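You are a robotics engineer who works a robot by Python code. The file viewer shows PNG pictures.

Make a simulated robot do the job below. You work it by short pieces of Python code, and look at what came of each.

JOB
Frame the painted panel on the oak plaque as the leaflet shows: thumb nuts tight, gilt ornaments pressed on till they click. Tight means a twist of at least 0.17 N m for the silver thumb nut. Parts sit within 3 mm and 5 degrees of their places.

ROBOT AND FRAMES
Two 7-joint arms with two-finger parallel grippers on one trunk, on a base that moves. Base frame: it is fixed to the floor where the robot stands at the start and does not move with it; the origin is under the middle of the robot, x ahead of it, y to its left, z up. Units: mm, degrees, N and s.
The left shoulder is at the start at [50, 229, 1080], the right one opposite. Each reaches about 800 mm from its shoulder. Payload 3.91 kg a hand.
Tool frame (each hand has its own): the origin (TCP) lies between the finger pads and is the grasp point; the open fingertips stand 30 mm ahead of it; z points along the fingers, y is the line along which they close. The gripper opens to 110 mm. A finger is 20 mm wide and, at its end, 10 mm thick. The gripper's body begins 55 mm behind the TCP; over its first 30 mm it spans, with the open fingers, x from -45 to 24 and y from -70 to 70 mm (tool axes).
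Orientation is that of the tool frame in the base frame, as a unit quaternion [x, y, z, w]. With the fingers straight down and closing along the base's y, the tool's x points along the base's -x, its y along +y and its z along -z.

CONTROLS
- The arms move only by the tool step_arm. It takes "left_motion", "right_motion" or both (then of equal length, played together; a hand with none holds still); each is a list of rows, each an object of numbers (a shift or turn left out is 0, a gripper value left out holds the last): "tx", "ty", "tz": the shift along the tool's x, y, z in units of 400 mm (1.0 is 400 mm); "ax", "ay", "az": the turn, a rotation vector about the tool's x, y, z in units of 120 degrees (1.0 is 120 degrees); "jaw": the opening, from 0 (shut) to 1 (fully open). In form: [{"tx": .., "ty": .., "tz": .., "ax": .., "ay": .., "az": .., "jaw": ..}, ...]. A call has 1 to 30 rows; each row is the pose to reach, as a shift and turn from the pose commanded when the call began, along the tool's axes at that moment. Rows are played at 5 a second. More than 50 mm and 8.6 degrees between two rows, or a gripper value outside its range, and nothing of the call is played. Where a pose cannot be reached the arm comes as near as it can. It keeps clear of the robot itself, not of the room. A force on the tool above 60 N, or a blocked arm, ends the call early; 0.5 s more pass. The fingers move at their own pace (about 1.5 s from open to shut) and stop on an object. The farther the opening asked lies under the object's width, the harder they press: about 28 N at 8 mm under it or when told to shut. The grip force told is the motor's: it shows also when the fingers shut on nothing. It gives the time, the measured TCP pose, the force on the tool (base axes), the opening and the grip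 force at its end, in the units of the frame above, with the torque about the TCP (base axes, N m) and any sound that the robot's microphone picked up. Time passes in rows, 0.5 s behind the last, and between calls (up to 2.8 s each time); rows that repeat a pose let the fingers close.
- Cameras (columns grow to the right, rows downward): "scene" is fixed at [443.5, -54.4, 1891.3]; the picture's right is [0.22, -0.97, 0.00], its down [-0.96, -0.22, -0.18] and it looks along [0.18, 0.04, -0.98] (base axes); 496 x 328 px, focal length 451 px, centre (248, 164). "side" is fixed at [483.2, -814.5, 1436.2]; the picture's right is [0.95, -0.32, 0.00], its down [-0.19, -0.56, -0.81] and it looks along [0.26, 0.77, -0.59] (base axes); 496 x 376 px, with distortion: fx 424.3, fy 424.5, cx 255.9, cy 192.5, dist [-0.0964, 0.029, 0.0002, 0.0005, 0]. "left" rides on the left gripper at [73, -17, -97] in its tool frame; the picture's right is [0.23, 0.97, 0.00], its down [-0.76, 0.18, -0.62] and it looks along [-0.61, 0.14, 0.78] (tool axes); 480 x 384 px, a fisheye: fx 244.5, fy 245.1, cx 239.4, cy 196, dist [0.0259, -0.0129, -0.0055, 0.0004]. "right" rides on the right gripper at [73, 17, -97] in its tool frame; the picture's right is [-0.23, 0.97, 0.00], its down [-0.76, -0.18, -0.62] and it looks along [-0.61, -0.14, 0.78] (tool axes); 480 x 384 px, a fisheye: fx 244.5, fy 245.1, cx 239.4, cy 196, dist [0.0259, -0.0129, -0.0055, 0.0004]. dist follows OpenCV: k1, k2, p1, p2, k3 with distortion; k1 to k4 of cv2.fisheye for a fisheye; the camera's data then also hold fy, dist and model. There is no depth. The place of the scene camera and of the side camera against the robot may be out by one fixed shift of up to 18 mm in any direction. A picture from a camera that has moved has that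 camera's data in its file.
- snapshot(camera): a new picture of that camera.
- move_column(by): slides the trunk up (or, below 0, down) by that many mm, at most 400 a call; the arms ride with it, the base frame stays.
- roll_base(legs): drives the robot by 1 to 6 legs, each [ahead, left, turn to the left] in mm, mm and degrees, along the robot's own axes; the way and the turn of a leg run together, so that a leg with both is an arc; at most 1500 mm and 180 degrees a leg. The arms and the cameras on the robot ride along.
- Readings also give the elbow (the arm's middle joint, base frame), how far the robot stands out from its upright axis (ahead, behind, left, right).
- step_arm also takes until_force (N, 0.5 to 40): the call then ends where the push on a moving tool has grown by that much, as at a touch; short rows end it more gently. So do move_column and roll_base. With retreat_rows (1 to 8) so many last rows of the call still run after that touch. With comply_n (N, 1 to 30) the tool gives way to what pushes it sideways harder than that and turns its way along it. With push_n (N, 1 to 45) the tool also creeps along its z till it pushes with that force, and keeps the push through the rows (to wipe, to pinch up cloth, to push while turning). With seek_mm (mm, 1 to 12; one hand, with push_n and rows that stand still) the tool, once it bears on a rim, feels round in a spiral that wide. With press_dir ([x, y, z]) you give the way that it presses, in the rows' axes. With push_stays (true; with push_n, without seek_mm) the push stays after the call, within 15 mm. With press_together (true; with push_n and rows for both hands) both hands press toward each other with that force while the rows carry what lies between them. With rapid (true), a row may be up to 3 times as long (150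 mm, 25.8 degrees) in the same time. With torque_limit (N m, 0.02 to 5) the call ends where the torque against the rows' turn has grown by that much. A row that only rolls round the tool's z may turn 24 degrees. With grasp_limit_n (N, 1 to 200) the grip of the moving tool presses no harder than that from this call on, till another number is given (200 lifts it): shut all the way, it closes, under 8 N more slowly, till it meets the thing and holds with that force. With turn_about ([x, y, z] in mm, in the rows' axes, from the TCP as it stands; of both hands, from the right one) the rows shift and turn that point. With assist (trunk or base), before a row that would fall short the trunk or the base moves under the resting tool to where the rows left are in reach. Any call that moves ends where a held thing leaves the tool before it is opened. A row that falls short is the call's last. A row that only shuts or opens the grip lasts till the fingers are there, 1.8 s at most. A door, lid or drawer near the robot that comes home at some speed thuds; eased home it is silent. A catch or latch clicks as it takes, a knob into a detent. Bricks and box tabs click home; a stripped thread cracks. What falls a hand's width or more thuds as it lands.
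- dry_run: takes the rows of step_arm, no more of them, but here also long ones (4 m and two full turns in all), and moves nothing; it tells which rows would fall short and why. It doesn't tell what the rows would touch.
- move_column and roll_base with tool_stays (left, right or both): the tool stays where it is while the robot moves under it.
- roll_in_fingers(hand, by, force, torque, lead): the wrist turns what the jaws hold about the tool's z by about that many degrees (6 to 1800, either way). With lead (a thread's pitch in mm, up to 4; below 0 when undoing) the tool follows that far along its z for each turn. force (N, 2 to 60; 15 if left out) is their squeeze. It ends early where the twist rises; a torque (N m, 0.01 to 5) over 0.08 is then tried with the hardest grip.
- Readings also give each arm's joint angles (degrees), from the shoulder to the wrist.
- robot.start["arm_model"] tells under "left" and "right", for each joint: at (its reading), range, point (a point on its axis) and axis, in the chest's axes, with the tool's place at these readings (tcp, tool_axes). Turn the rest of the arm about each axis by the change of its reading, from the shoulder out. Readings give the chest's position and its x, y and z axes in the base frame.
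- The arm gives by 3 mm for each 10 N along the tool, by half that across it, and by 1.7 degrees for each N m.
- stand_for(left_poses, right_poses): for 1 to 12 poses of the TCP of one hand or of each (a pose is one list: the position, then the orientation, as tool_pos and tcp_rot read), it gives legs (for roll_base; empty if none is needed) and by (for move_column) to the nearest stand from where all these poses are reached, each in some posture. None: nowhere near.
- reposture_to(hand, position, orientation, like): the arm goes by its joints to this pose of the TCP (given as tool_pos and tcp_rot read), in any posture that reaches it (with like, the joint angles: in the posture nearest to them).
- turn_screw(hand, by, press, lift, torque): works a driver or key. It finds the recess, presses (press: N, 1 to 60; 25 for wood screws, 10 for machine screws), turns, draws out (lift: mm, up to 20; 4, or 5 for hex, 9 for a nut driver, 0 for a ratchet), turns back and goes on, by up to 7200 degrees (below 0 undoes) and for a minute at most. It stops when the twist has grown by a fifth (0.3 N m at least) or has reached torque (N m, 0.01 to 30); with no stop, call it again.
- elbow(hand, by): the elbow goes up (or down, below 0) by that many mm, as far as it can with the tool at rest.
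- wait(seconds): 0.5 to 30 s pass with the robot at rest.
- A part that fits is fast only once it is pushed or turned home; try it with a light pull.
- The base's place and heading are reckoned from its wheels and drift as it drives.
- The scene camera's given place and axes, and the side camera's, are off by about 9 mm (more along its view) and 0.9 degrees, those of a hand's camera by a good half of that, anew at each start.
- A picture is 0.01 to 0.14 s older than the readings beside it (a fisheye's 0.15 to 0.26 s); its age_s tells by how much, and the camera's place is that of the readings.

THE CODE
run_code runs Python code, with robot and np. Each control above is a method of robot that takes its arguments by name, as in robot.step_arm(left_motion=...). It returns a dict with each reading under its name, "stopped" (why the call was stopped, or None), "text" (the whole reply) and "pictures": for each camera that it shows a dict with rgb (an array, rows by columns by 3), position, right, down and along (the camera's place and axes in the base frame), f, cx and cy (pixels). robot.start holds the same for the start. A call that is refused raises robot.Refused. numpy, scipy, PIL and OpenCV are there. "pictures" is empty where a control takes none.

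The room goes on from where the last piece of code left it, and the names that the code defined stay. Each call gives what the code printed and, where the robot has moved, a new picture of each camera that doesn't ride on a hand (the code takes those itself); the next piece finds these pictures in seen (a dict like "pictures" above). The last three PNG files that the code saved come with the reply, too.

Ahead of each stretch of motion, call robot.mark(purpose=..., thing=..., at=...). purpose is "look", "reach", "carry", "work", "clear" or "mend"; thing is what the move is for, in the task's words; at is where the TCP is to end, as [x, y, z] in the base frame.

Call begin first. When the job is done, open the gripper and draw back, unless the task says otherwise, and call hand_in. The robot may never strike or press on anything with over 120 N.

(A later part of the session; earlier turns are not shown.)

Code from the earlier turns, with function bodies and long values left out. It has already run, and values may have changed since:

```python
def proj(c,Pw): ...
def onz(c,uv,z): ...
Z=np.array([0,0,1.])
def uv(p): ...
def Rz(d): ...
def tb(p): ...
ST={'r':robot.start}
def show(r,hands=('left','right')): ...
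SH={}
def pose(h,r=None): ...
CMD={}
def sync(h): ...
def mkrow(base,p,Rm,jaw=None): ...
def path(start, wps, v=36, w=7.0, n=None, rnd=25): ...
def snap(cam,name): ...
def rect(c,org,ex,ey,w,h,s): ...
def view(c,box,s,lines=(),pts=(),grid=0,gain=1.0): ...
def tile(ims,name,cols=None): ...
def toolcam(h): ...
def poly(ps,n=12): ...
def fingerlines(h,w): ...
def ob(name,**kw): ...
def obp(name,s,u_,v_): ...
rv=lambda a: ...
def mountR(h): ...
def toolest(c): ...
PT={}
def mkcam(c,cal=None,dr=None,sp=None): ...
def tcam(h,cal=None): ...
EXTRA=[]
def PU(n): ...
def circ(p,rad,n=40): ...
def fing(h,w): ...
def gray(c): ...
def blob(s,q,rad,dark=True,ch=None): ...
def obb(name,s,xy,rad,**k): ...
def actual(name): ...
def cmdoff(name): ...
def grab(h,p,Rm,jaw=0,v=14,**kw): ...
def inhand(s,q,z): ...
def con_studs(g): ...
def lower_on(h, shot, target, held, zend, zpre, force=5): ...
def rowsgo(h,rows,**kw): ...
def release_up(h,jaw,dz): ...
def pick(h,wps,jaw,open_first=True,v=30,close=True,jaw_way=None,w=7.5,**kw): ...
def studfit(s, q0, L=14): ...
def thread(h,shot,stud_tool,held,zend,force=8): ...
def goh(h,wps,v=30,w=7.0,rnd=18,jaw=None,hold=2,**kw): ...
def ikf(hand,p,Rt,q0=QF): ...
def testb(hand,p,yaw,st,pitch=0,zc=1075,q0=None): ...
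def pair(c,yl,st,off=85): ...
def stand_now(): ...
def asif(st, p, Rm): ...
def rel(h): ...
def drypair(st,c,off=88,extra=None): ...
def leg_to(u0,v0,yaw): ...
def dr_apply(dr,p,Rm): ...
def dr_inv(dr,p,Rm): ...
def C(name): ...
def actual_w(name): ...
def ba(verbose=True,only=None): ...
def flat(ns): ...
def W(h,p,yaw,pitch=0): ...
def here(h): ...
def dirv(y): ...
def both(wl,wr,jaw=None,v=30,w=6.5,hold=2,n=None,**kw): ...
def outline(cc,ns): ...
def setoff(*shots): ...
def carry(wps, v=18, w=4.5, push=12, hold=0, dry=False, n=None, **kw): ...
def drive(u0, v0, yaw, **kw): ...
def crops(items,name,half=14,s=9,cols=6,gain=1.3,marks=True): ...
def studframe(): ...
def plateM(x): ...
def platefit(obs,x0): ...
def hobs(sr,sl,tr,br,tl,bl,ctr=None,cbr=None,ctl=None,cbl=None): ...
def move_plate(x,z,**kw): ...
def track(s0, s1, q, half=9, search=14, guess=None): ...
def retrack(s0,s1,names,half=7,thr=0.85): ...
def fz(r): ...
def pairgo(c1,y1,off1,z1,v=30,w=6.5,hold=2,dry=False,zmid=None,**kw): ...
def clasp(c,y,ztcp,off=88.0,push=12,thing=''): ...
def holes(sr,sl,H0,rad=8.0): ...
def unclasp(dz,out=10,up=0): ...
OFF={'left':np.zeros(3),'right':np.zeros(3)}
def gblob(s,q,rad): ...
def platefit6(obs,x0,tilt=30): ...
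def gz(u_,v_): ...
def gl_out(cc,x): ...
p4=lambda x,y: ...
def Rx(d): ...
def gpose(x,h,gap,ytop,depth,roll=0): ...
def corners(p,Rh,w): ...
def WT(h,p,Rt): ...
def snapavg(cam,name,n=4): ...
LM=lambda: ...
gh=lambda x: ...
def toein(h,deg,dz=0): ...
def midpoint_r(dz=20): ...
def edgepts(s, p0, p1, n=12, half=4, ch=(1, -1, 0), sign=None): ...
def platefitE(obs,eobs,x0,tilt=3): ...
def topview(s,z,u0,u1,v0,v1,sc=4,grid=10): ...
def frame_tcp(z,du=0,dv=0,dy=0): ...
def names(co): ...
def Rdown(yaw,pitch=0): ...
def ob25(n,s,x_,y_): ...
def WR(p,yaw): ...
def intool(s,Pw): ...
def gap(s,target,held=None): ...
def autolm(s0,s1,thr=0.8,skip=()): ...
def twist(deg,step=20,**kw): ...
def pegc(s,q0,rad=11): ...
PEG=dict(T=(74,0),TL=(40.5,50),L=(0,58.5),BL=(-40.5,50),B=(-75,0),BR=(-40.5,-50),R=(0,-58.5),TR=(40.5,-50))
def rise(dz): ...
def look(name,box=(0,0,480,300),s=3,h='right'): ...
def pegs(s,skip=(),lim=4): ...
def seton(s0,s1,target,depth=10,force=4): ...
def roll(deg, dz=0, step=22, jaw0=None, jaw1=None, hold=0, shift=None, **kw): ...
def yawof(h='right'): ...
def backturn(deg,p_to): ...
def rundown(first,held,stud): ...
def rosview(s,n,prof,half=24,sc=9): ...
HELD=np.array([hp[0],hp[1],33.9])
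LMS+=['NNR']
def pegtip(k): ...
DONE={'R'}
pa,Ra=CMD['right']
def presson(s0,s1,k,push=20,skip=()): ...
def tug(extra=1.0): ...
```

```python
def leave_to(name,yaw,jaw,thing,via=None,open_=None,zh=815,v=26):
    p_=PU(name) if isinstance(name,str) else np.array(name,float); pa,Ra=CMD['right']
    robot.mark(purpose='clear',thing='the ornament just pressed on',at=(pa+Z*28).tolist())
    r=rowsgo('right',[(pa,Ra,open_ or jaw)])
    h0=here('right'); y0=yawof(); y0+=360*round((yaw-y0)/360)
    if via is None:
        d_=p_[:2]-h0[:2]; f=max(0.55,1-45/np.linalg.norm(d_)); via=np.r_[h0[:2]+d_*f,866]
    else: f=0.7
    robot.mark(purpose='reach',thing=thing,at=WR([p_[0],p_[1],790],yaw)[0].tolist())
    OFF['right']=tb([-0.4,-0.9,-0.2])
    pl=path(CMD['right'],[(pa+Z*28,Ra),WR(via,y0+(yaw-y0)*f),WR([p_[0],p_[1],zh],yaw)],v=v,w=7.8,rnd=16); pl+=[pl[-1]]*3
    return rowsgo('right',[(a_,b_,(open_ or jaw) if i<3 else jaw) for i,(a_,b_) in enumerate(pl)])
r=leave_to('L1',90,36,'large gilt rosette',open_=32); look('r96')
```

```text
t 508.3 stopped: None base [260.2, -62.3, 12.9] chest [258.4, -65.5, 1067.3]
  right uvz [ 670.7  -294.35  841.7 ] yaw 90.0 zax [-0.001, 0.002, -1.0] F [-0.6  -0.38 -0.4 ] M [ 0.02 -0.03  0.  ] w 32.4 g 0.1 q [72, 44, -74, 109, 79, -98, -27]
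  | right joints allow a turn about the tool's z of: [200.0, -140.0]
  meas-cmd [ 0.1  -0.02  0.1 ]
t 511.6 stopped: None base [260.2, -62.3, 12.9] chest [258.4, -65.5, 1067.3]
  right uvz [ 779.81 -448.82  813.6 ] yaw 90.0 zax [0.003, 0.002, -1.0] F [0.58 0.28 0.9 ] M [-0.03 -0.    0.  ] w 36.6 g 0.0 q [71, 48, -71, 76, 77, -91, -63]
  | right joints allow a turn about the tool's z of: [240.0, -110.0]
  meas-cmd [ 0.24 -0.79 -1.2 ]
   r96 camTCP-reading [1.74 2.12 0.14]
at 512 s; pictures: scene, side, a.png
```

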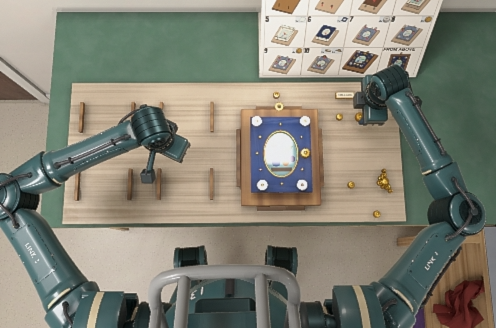

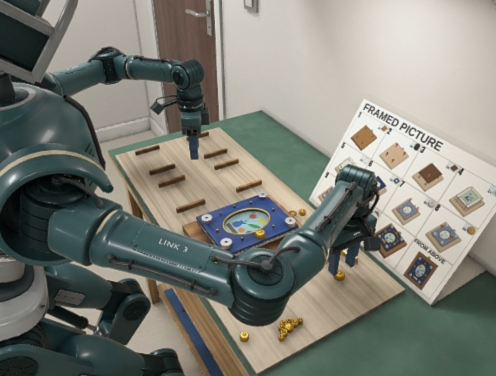

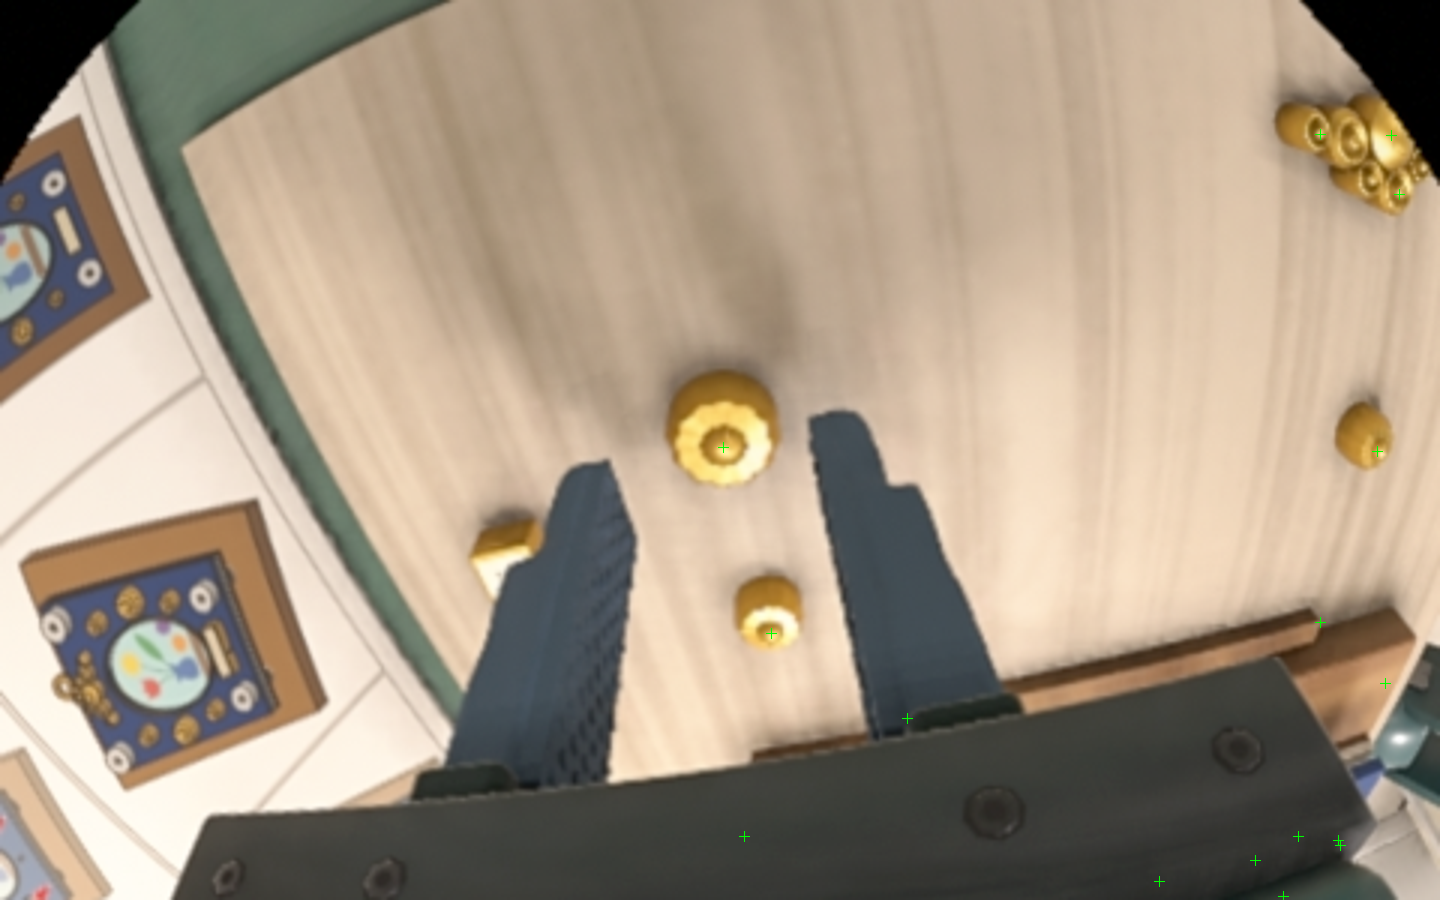

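```python
for n,xy in dict(L1=(723,444),S1=(769,633),S2=(1381,448),cRn=(1320,621),kw1=(1320,132),kpeak=(1400,193)).items(): ob(n,r96=xy)
sg=ba(verbose=False); setoff('r96'); print(intool('r96',PT['L1']))
def take(name,s0,s1,yaw,ztcp=790.2,wmin=15,wmax=26):
    p_=PU(name); r=grab('right',*WR([p_[0],p_[1],ztcp],yaw),jaw=0,v=7,grasp_limit_n=200)
    snapavg('right',s1); autolm(s0,s1,skip=[name],thr=0.7); it=intool(s1,PT[name]); print('in tool',it)
    view(SH[s1],(205,130,275,200),10,[],[proj(C(s1),PT[name])[0]],grid=5).save('b.png')
    assert wmin<r['right_gripper_width']<wmax
    if name in LMS: LMS.remove(name)
    return it
def bring(name,k,yaw0,yaw,it,shot,thing,v=22):
    global HELD
    p_=PU(name); HELD=np.array([it[0],0,it[2]+p_[2]-757.6]); sp=uv(pegtip(k)); OFF['right']=tb([-0.5,-1.0,-0.2])
    e_=(WR([0,0,0],yaw)[1]@HELD); e_=uv(e_); zt=sp[2]+HELD[2]
    robot.mark(purpose='carry',thing=thing,at=WR([sp[0],sp[1],zt-9.3],yaw)[0].tolist())
    d_=sp[:2]-p_[:2]; L_=np.linalg.norm(d_); d_/=L_
    wps=[WR([p_[0],p_[1],835],yaw0),WR(np.r_[p_[:2]+d_*min(35,L_*.3),zt+16],yaw0+(yaw-yaw0)*min(35/L_,.3)),WR(np.r_[sp[:2]-d_*14,zt+17],yaw),WR([sp[0]-e_[0],sp[1]-e_[1],zt+3.5],yaw)]
    r=goh('right',wps,v=v,w=7.8,rnd=14,hold=3); look(shot); return r
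it=take('L1','r96','r97',90)
r=bring('L1','L',90,90,it,'r98','large gilt rosette',v=26)
```

```text
right OFF [-1.1  -0.76  1.33] true [ 780.46 -446.03  813.47] yaw 90.32 zax [0.004, 0.002, -1.0]
[ 0.02  0.88 45.17]
t 513.6 stopped: None base [260.2, -62.3, 12.9] chest [259.2, -66.1, 1069.6]
  right uvz [ 779.86 -448.11  792.4 ] yaw 90.0 zax [0.003, 0.002, -1.0] F [0.12 0.08 0.4 ] M [-0.02 -0.01  0.01] w 23.7 g 27.8 q [69, 47, -73, 75, 76, -88, -64]
  | right joints allow a turn about the tool's z of: [240.0, -110.0]
  meas-cmd [ 1.02 -0.14  0.87]
   r97 camTCP-reading [ 0.54  0.45 -0.26]
r97 3 pts, max res 0.47
right OFF [-0.49 -0.48 -0.21] true [ 779.1  -446.26  791.74] yaw 90.29 zax [0.003, 0.002, -1.0]
in tool [-0.2  -0.6  23.43]
t 517.9 stopped: None base [260.2, -62.3, 12.9] chest [260.2, -65.0, 1065.8]
  right uvz [ 670.44 -179.49  854.9 ] yaw 90.0 zax [0.003, 0.002, -1.0] F [-1.01 -0.39  0.1 ] M [0.02 0.01 0.02] w 23.4 g 28.2 q [75, 24, -75, 101, 78, -100, -16]
  | right joints allow a turn about the tool's z of: [190.0, -150.0]
  meas-cmd [ 0.42 -1.32  0.48]
   r98 camTCP-reading [ 1.22  2.55 -0.96]
at 518 s; pictures: scene, side, b.png, a.png
```

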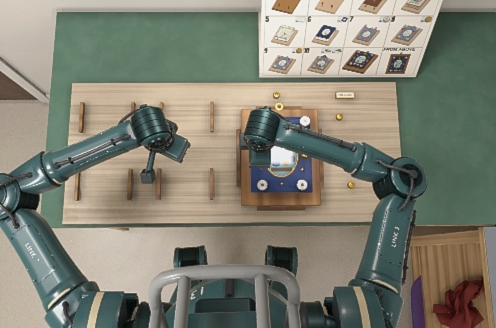

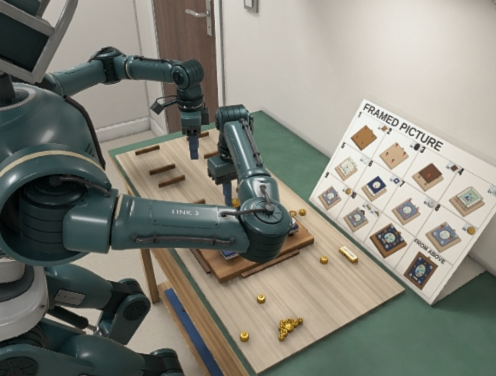

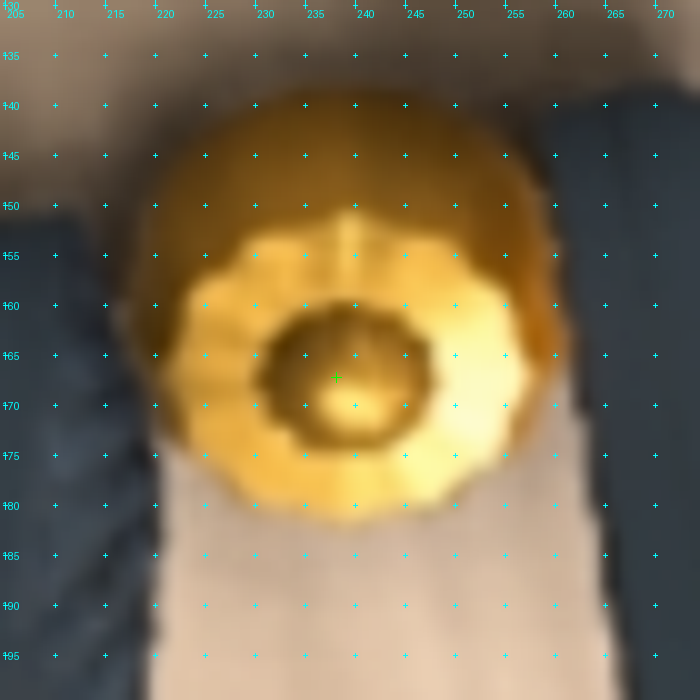

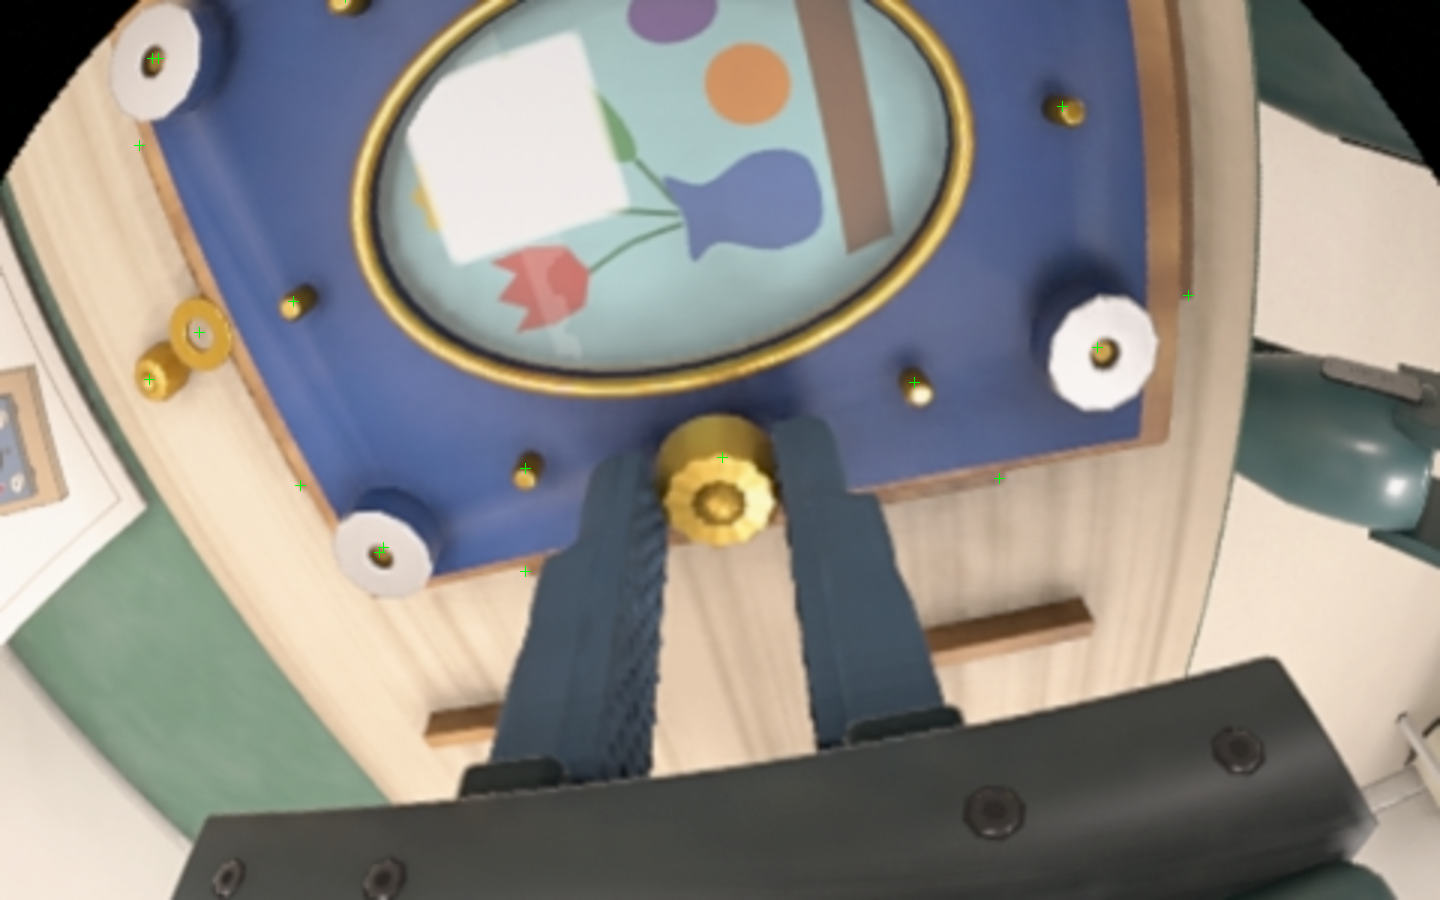

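```python
DONE|={'L'}
HELD[:2]=np.ravel(onz(tcam('right'),[239.0,167.1],23.3))[:2]
print(pegs('r98'))
for n,xy in dict(NFR=(153,62),NFL=(380,556),sNLt=(1102,352),ring=(200,334)).items(): ob(n,r98=xy)
sg=ba(verbose=False); setoff('r98'); print(HELD,uv(gap('r98',pegtip('L'))))
robot.mark(purpose='work',thing='large gilt rosette',at=(pose('right')[0]-13*Z).tolist())
r=presson('r98','r99','L')
```

```text
['T', 'TL', 'BL', 'B']
right OFF [-1.26  0.78  0.61] true [ 669.19 -178.51  853.81] yaw 90.36 zax [0.003, 0.002, -1.0]
[-0.17 -0.1  34.14] [-0.93  1.82 -2.69]
t 519.1 stopped: None base [260.2, -62.3, 12.9] chest [260.2, -65.0, 1065.8]
  right uvz [ 670.52 -176.43  850.7 ] yaw 90.0 zax [0.003, 0.002, -1.0] F [-0.24 -0.15 -0.8 ] M [-0.01 -0.03  0.02] w 23.4 g 27.8 q [74, 24, -76, 101, 77, -100, -16]
  | right joints allow a turn about the tool's z of: [190.0, -150.0]
  meas-cmd [ 1.43 -0.09 -0.73]
t 521.2 stopped: stopped in row 3 (right hand): it sank and bears again, or is held from two sides; the commanded pose is now the measured one base [260.1, -62.2, 12.9] chest [259.7, -65.1, 1065.4]
  right uvz [ 669.77 -176.57  842.5 ] yaw 89.9 zax [-0.004, -0.001, -1.0] F [-2.64 -1.25  2.1 ] M [ 0.01 -0.06  0.  ] w 23.4 g 28.4 q [74, 24, -76, 100, 76, -100, -16]
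  | right joints allow a turn about the tool's z of: [190.0, -150.0]
  | the right tool went since the first touch: [0.3, -0.2, -0.8]
  | heard: snap
  | stopped in row 3 (right hand): it sank and bears again, or is held from two sides; the commanded pose is now the measured one
   r99 camTCP-reading [ 1.19 -0.1  -1.64]
lost NFR r99 0.7
r99 7 pts, max res 0.47
right OFF [-0.87  0.42  0.54] true [ 668.54 -176.57  841.96] yaw 90.39 zax [-0.004, -0.001, -1.0]
gap [-0.05 -0.01  9.15]
at 521 s; pictures: scene, side, a.png
```

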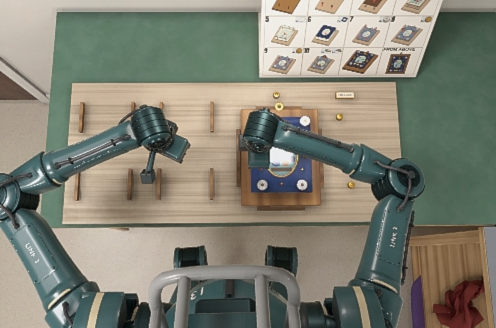

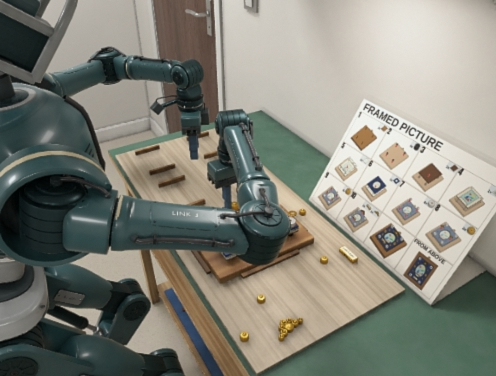

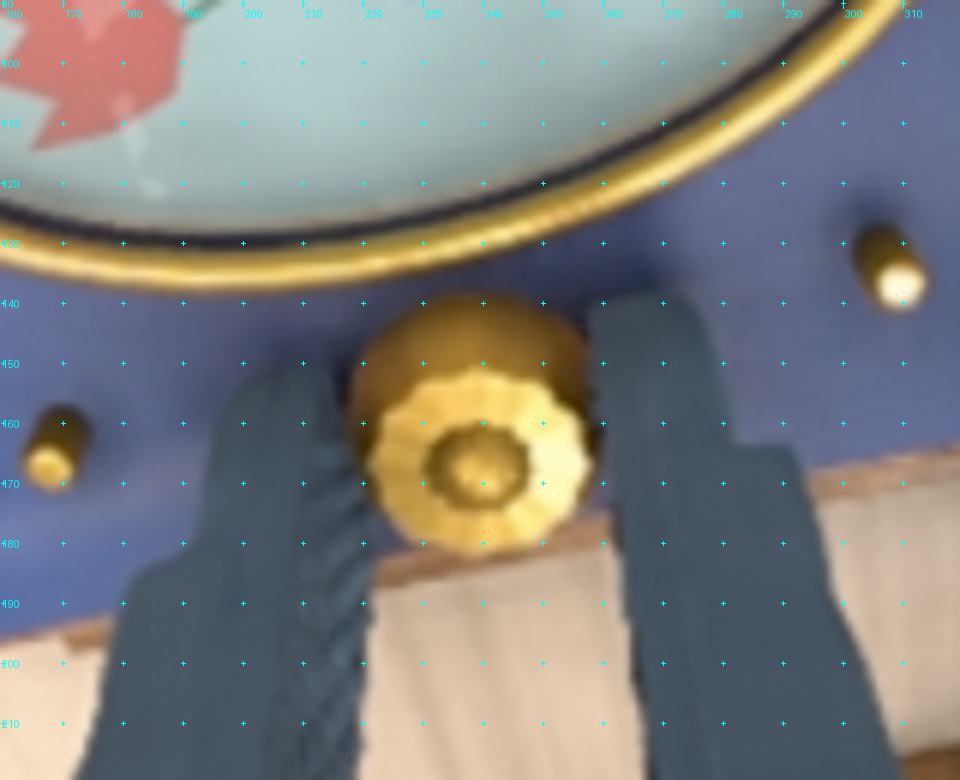

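```python
r=tug()
def fclear(c,yaw,op,obst,th=10.5,hw=10):
    ex=dirv(yaw)[:2]; ey=dirv(yaw+90)[:2]; out=[]
    for o,rad in obst:
        d_=np.array(o)[:2]-np.array(c)[:2]; a_=abs(d_@ex); b_=abs(d_@ey)
        out.append(np.hypot(max(a_-hw,0),max(b_-op/2-th,op/2-b_,0))-rad)
    return min(out)
c_,y_,_=studframe(); cf=(PU('gL')+PU('gR'))/2
rim=[(cf[:2]+Rz(y_)[:2,:2]@[57*np.cos(a_),40.5*np.sin(a_)],2) for a_ in np.linspace(0,2*np.pi,120)]
ob_=[(PU(n),12.5) for n in('sFLt','sFRt','sNLt','sNRt','gL','gR')]
for k in('TL','TR','BL','BR'):
    print(k,[(yw,round(fclear(PU('g'+k),yw,25,ob_),1),round(fclear(PU('g'+k),yw,25,rim),1)) for yw in range(30,151,15)])
print('S0',[(yw,round(fclear(PU('S0'),yw,29,[(PU('ring'),12)]),1)) for yw in range(0,181,15)])
```

```text
t 523.1 stopped: stopped in row 7 (right hand): the force on the tool changed by as much as was asked; the commanded pose now lies on the row's line, as far along as the tool got base [260.2, -62.2, 12.9] chest [260.1, -64.9, 1065.8]
  right uvz [ 669.77 -176.57  842.5 ] yaw 89.9 zax [-0.004, -0.001, -1.0] F [-0.7   0.06 -0.9 ] M [-0.03 -0.08  0.03] w 23.4 g 27.8 q [73, 24, -76, 101, 76, -100, -16]
  | right joints allow a turn about the tool's z of: [190.0, -150.0]
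  | stopped in row 7 (right hand): the force on the tool changed by as much as was asked; the commanded pose now lies on the row's line, as far along as the tool got
  resync [ 0.   0.  -4.3]
rose 0.0
TL [(30, np.float64(9.6), np.float64(-1.5)), (45, np.float64(5.2), np.float64(3.3)), (60, np.float64(4.1), np.float64(7.7)), (75, np.float64(2.9), np.float64(6.3)), (90, np.float64(3.9), np.float64(0.8)), (105, np.float64(4.0), np.float64(-2.0)), (120, np.float64(3.1), np.float64(-2.0)), (135, np.float64(3.5), np.float64(-2.0)), (150, np.float64(7.7), np.float64(-2.0))]
TR [(30, np.float64(8.2), np.float64(-2.0)), (45, np.float64(4.2), np.float64(-2.0)), (60, np.float64(3.8), np.float64(-2.0)), (75, np.float64(4.2), np.float64(-2.0)), (90, np.float64(4.5), np.float64(0.0)), (105, np.float64(3.6), np.float64(5.6)), (120, np.float64(4.4), np.float64(7.9)), (135, np.float64(4.9), np.float64(3.6)), (150, np.float64(9.0), np.float64(-1.7))]
BL [(30, np.float64(12.4), np.float64(-2.0)), (45, np.float64(7.2), np.float64(-2.0)), (60, np.float64(2.3), np.float64(-2.0)), (75, np.float64(0.7), np.float64(-2.0)), (90, np.float64(2.5), np.float64(0.2)), (105, np.float64(2.3), np.float64(5.6)), (120, np.float64(0.7), np.float64(7.9)), (135, np.float64(3.1), np.float64(3.8)), (150, np.float64(8.4), np.float64(-1.4))]
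BR [(30, np.float64(9.6), np.float64(-2.0)), (45, np.float64(4.0), np.float64(3.2)), (60, np.float64(0.7), np.float64(7.5)), (75, np.float64(1.8), np.float64(6.2)), (90, np.float64(2.6), np.float64(0.9)), (105, np.float64(0.9), np.float64(-2.0)), (120, np.float64(1.5), np.float64(-2.0)), (135, np.float64(5.9), np.float64(-2.0)), (150, np.float64(11.4), np.float64(-2.0))]
S0 [(0, np.float64(15.3)), (15, np.float64(16.8)), (30, np.float64(12.5)), (45, np.float64(8.0)), (60, np.float64(1.9)), (75, np.float64(-2.1)), (90, np.float64(-0.9)), (105, np.float64(-0.5)), (120, np.float64(-2.3)), (135, np.float64(0.1)), (150, np.float64(6.1)), (165, np.float64(11.2)), (180, np.float64(15.3))]
at 523 s; pictures: scene, side
```

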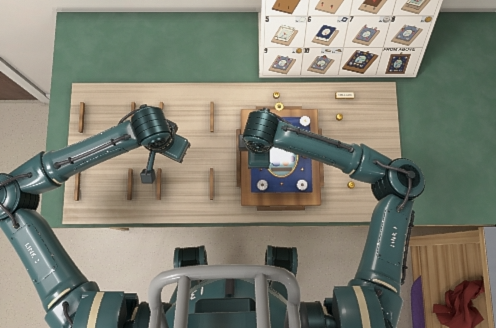

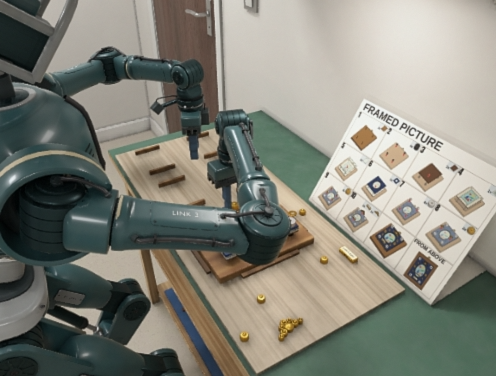

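```python
print(PU('lBL'),PU('lBR'))
r=leave_to('S0',38,30,'small gilt rosette',via=[805,-220,868],open_=32); look('r100')
```

```text
[ 889.01 -184.38  754.42] [ 896.06 -603.42  754.2 ]
t 523.8 stopped: None base [260.2, -62.3, 12.9] chest [260.2, -65.0, 1065.8]
  right uvz [ 670.48 -177.03  842.7 ] yaw 89.9 zax [-0.004, -0.001, -1.0] F [0.07 0.29 0.4 ] M [ 0.01 -0.03  0.  ] w 32.4 g 0.1 q [74, 24, -76, 100, 76, -100, -16]
  | right joints allow a turn about the tool's z of: [190.0, -150.0]
  meas-cmd [ 0.71 -0.47  0.2 ]
t 527.0 stopped: None base [260.2, -62.3, 12.9] chest [260.2, -64.9, 1065.8]
  right uvz [ 838.23 -231.44  814.6 ] yaw 37.9 zax [0.005, 0.005, -1.0] F [ 0.61 -0.03  0.  ] M [-0.03 -0.03  0.02] w 30.7 g 0.1 q [76, 12, -72, 52, 70, -93, -1]
  | right joints allow a turn about the tool's z of: [180.0, -170.0]
  meas-cmd [ 0.17 -1.2  -0.2 ]
   r100 camTCP-reading [ 2.59  1.24 -0.19]
at 527 s; pictures: scene, side, a.png
```

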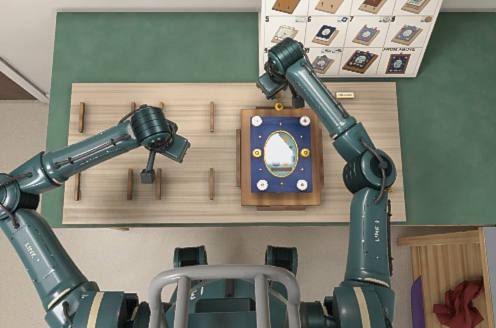

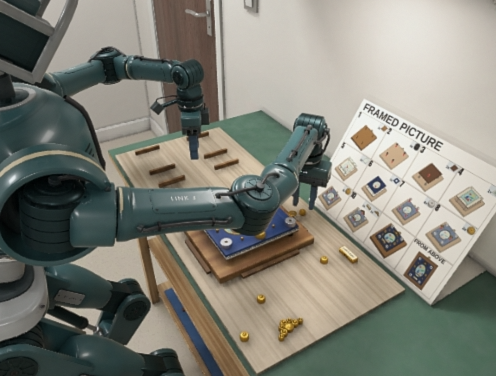

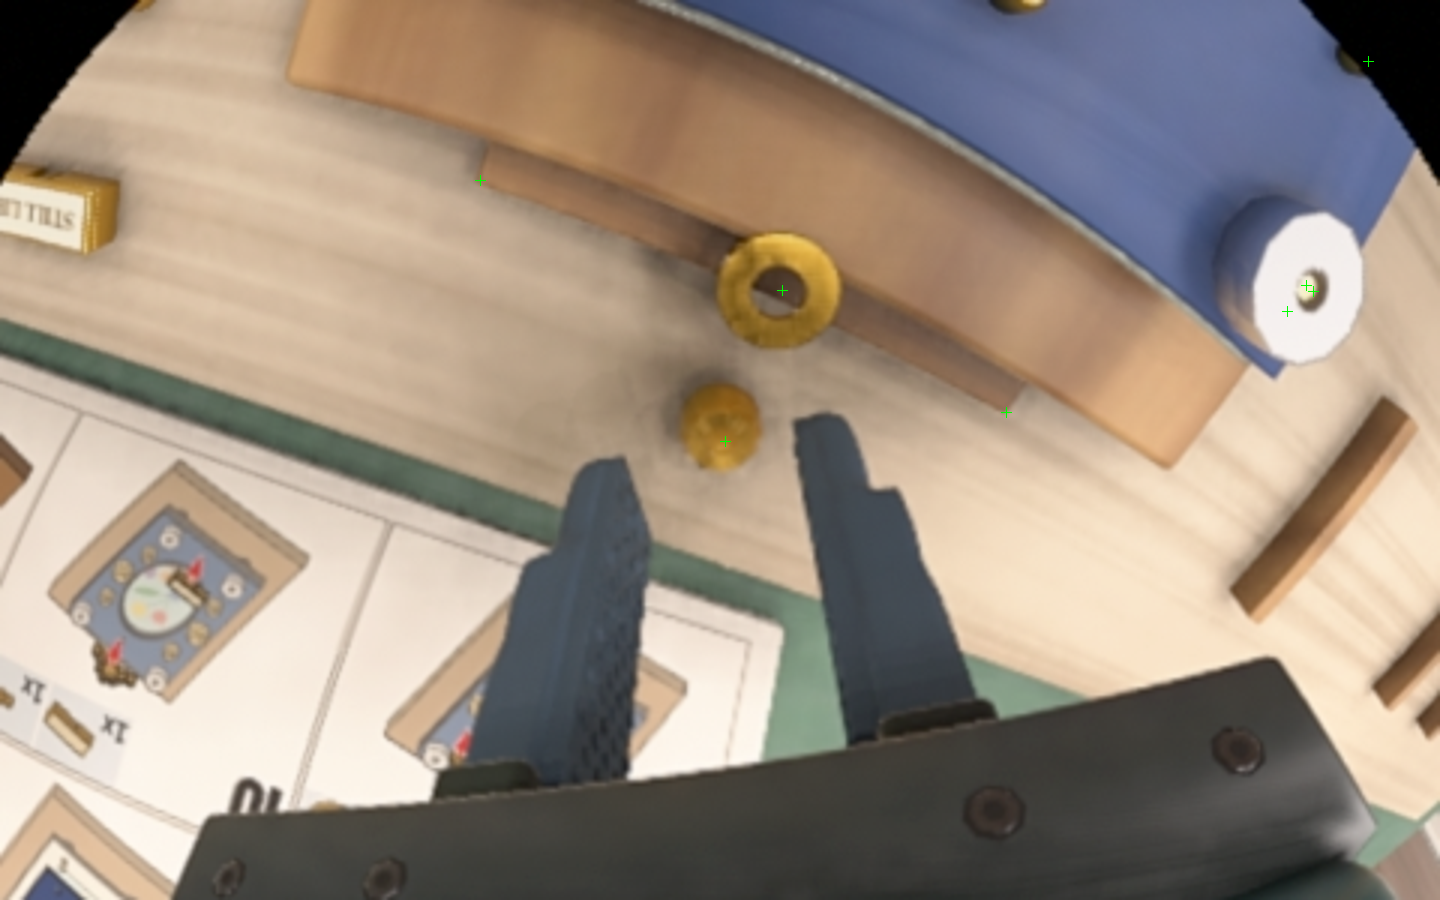

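```python
for n,xy in dict(S0=(721,440),ring=(779,291),cFr=(479,182),cFl=(1004,412),NFL=(1311,289)).items(): ob(n,r100=xy)
sg=ba(verbose=False); setoff('r100'); print(intool('r100',PT['S0']))
it=take('S0','r100','r101',38,ztcp=790.6,wmax=20)
r=bring('S0','TL',38,40,it,'r102','small gilt rosette',v=20)
```

```text
right OFF [-1.11  0.11  0.15] true [ 837.42 -228.74  814.65] yaw 38.3 zax [0.003, 0.005, -1.0]
[ 0.27  1.06 46.42]
t 529.4 stopped: None base [260.2, -62.3, 12.9] chest [259.9, -65.4, 1065.4]
  right uvz [ 839.71 -230.75  791.3 ] yaw 37.9 zax [0.005, 0.005, -1.0] F [0.14 0.17 0.1 ] M [-0.04 -0.02  0.02] w 16.9 g 28.2 q [75, 12, -75, 51, 71, -89, -1]
  | right joints allow a turn about the tool's z of: [180.0, -170.0]
  meas-cmd [ 2.36 -1.41  0.55]
   r101 camTCP-reading [-0.68  2.19 -1.09]
r101 4 pts, max res 0.76
right OFF [-1.87  0.09  0.29] true [ 837.47 -227.8   790.47] yaw 38.3 zax [0.003, 0.004, -1.0]
in tool [ 0.74  0.41 22.23]
t 532.9 stopped: None base [260.2, -62.3, 12.9] chest [259.0, -65.9, 1066.1]
  right uvz [ 711.89 -186.16  854.2 ] yaw 40.0 zax [-0.0, 0.002, -1.0] F [ 0.13 -0.34 -1.  ] M [-0.01  0.04 -0.03] w 16.9 g 28.0 q [73, 22, -72, 92, 75, -102, 26]
  | right joints allow a turn about the tool's z of: [150.0, -200.0]
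  meas-cmd [ 0.41 -1.13  1.1 ]
   r102 camTCP-reading [ 0.04  1.28 -1.97]
at 533 s; pictures: scene, side, b.png, a.png
```

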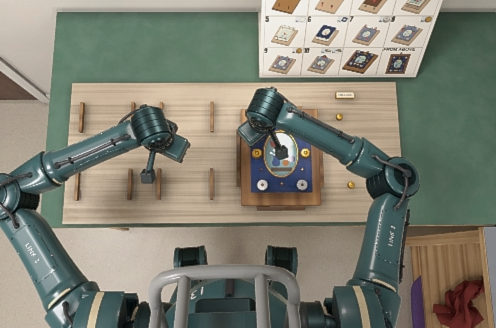

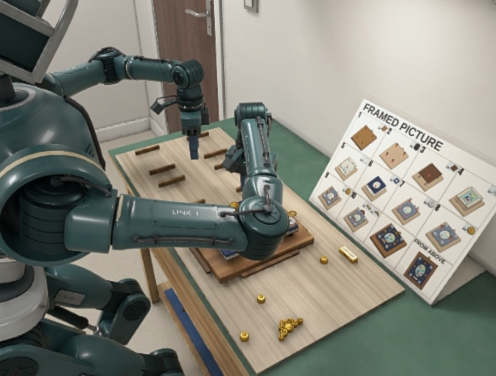

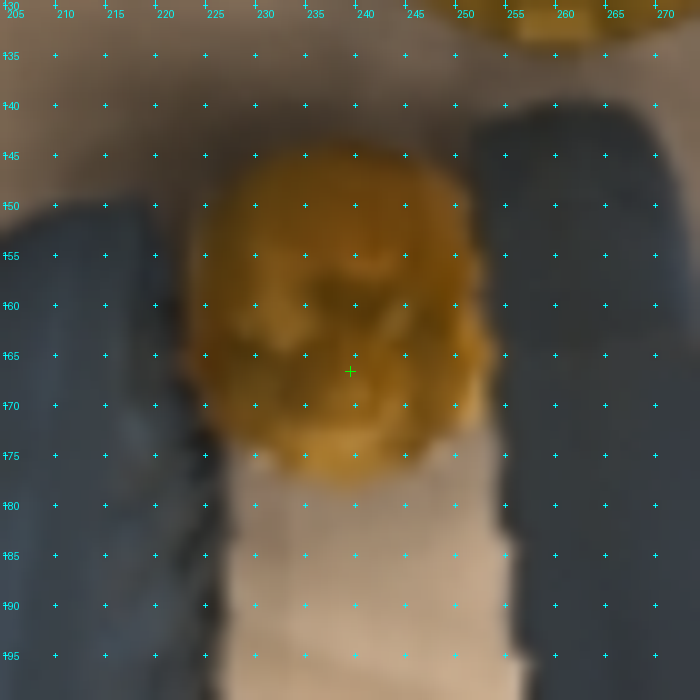

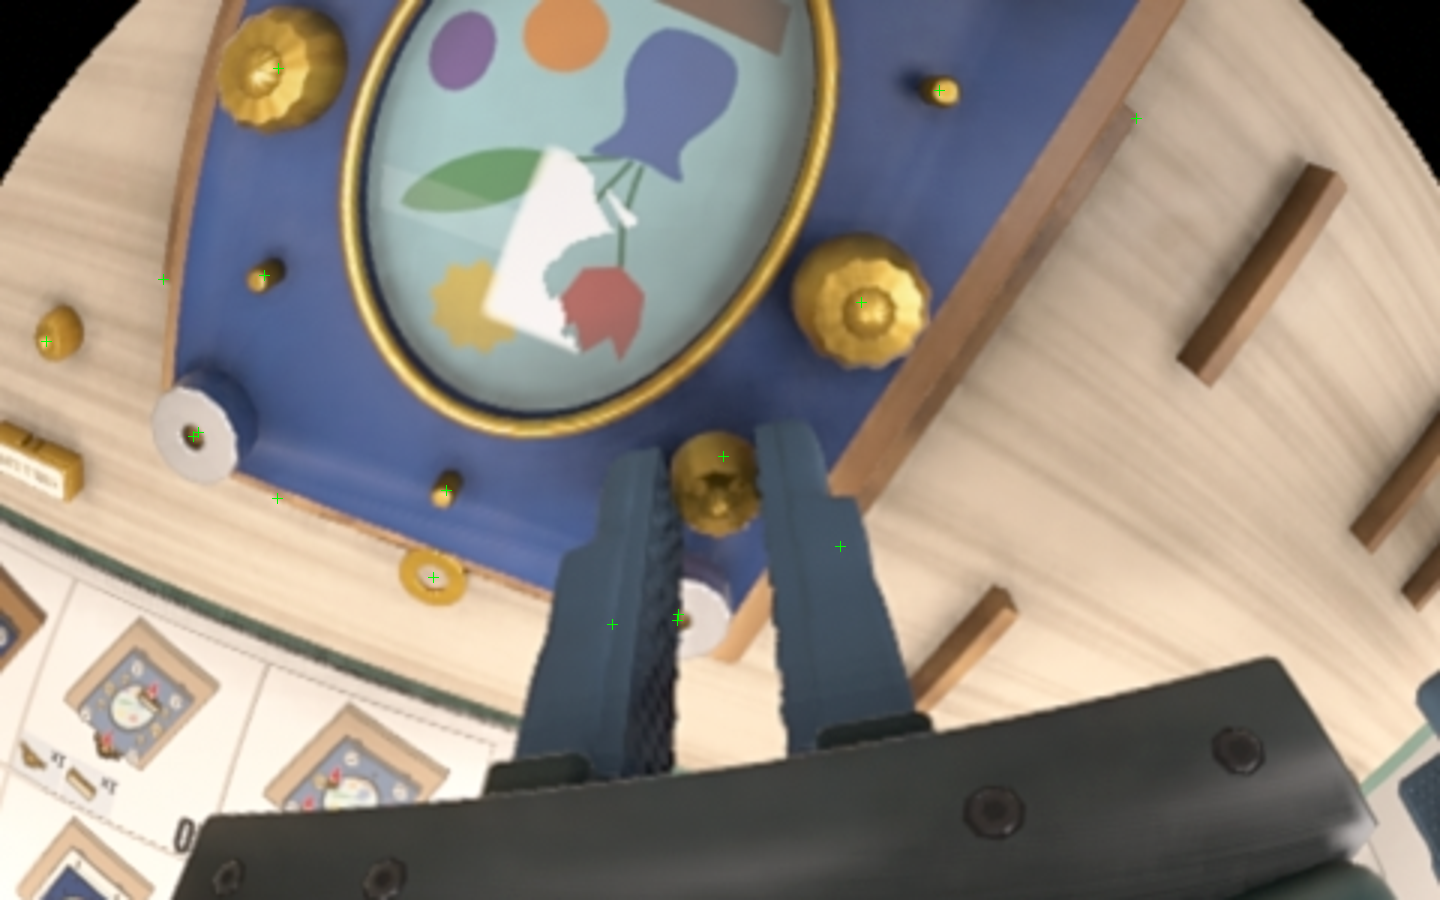

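```python
DONE|={'TL'}
print(pegs('r102'))
for n,xy in dict(NFR=(193,436),ring=(433,576),rL=(869,312),rR=(260,71),S1=(47,342)).items(): ob(n,r102=xy)
for k in('L','R'): PT['r'+k]=PT['g'+k]+Z*6.7; LMS.remove('g'+k); LMS.append('r'+k)
EXTRA.append(lambda P:np.r_[(P('rL')-P('gL'))[:2]/0.3,(P('rR')-P('gR'))[:2]/0.3,(P('rL')-P('rR'))[2]/0.3,((P('rL')-P('gL'))[2]-6.7)/0.6])
sg=ba(verbose=False); setoff('r102'); print(PU('rL'),PU('rR'))
t=tcam('right'); print('base edge',onz(t,[238.3,143.7],HELD[2]),'large was',onz(t,[238.3,137.7],33.9),'held',HELD)
print(uv(gap('r102',pegtip('TL'))))
robot.mark(purpose='work',thing='small gilt rosette',at=(pose('right')[0]-13*Z).tolist())
r=presson('r102','r103','TL')
```

```text
['T', 'BL', 'TR']
right OFF [-0.38  0.58 -0.07] true [ 709.8  -184.88  853.17] yaw 40.4 zax [-0.001, 0.002, -1.0]
[ 668.3  -176.45  818.78] [ 670.05 -294.29  818.79]
base edge [ 9.23  1.73 32.86] large was [12.39  2.47 33.9 ] held [ 0.74  0.   32.86]
[ 0.17  1.58 -3.37]
t 534.0 stopped: None base [260.2, -62.2, 12.9] chest [259.0, -65.9, 1066.1]
  right uvz [ 713.07 -185.91  849.4 ] yaw 40.0 zax [-0.0, 0.002, -1.0] F [-0.11 -0.49 -0.8 ] M [ 0.01 -0.01 -0.01] w 16.9 g 28.1 q [73, 22, -72, 91, 74, -101, 26]
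  | right joints allow a turn about the tool's z of: [150.0, -200.0]
  meas-cmd [ 1.43 -2.47 -0.03]
t 536.9 stopped: stopped in row 3 (right hand): it sank and bears again, or is held from two sides; the commanded pose is now the measured one base [260.1, -62.3, 12.9] chest [258.5, -66.0, 1065.8]
  right uvz [ 712.48 -184.45  841.5 ] yaw 40.0 zax [0.004, -0.001, -1.0] F [-1.98 -0.58  2.1 ] M [0.02 0.07 0.  ] w 16.9 g 28.0 q [72, 22, -72, 91, 73, -101, 26]
  | right joints allow a turn about the tool's z of: [150.0, -200.0]
  | the right tool went since the first touch: [-0.6, -0.3, -0.8]
  | heard: snap
  | stopped in row 3 (right hand): it sank and bears again, or is held from two sides; the commanded pose is now the measured one
   r103 camTCP-reading [ 0.43  1.12 -1.04]
lost ring r103 0.73
r103 6 pts, max res 0.41
right OFF [ 0.67 -0.24  0.74] true [ 709.71 -183.5   840.76] yaw 40.42 zax [0.003, -0.001, -1.0]
gap [0.13 0.26 9.06]
at 537 s; pictures: scene, side, a.png
```

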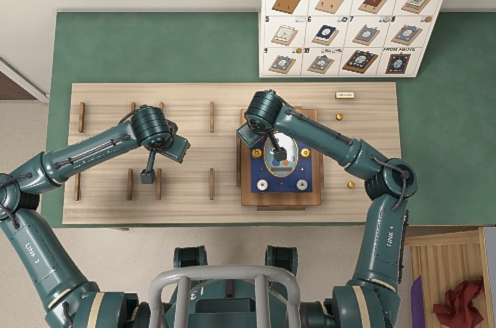

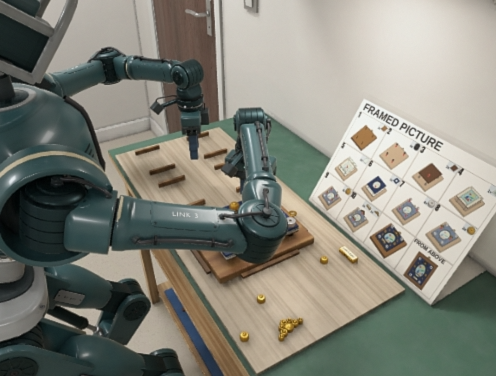

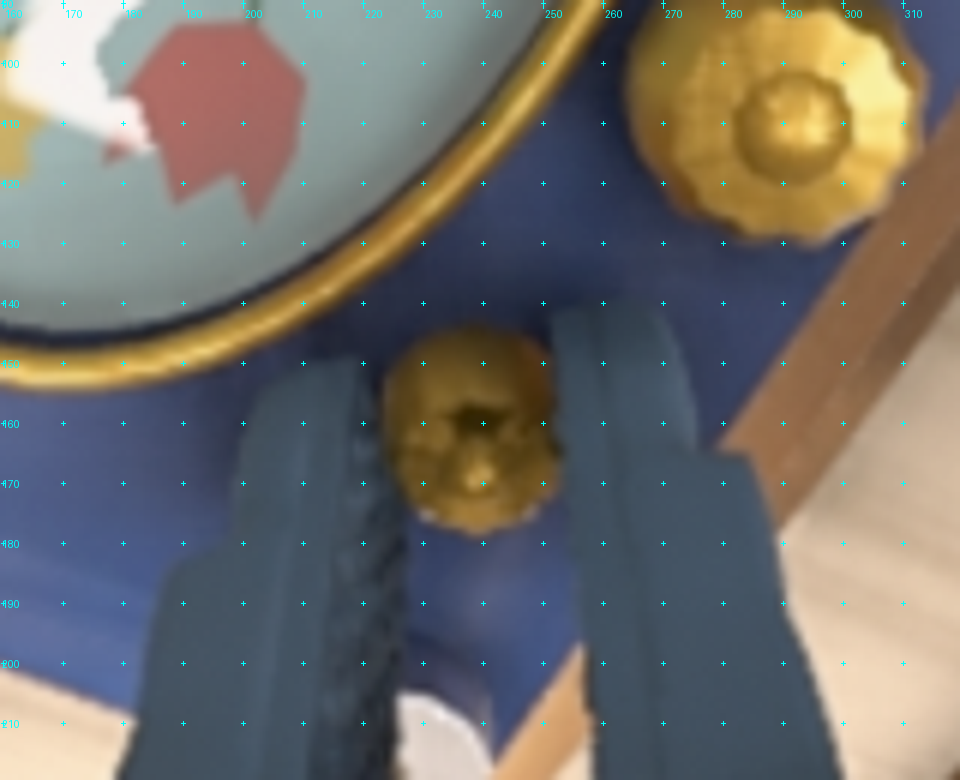

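```python
def tug_ok():
    z0=pose('right')[0][2]; r=tug(); return ('pop' not in r['text']) and bool(r['stopped']) and pose('right')[0][2]-z0<1.3
def mounted(k):
    LMS.remove('g'+k); LMS.append('r'+k); PT['r'+k]=PT['g'+k]+Z*6.6
if tug_ok():
    mounted('TL'); r=leave_to('S1',140,30,'small gilt rosette',open_=25); look('r104')
```

```text
t 539.1 stopped: stopped in row 9 (right hand): the force on the tool changed by as much as was asked; the commanded pose now lies on the row's line, as far along as the tool got base [260.2, -62.3, 12.9] chest [259.0, -65.9, 1066.2]
  right uvz [ 712.48 -184.45  841.5 ] yaw 40.0 zax [0.004, 0.001, -1.0] F [-0.48 -0.3  -1.  ] M [0.   0.01 0.  ] w 16.9 g 28.1 q [72, 22, -72, 91, 73, -101, 26]
  | right joints allow a turn about the tool's z of: [150.0, -200.0]
  | stopped in row 9 (right hand): the force on the tool changed by as much as was asked; the commanded pose now lies on the row's line, as far along as the tool got
  resync [ 0.   0.  -4.3]
rose 0.0
t 539.7 stopped: None base [260.2, -62.3, 12.9] chest [259.0, -65.8, 1066.1]
  right uvz [ 711.87 -184.41  841.4 ] yaw 40.0 zax [0.004, 0.001, -1.0] F [-0.55 -0.18 -0.2 ] M [0.01 0.04 0.02] w 25.0 g 0.1 q [72, 22, -72, 92, 73, -101, 26]
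  | right joints allow a turn about the tool's z of: [150.0, -200.0]
  meas-cmd [-0.61  0.03 -0.1 ]
t 544.2 stopped: None base [260.2, -62.3, 12.9] chest [260.3, -64.9, 1065.2]
  right uvz [ 780.23 -394.17  813.8 ] yaw 139.8 zax [-0.001, -0.002, -1.0] F [-0.8   0.08 -0.4 ] M [0.   0.05 0.02] w 29.6 g 0.0 q [75, 43, -77, 79, 79, -90, -105]
  | right joints allow a turn about the tool's z of: [280.0, -60.0]
  meas-cmd [ 0.72  0.31 -1.  ]
   r104 camTCP-reading [ 0.42 -0.36 -0.87]
at 544 s; pictures: scene, side, a.png
```

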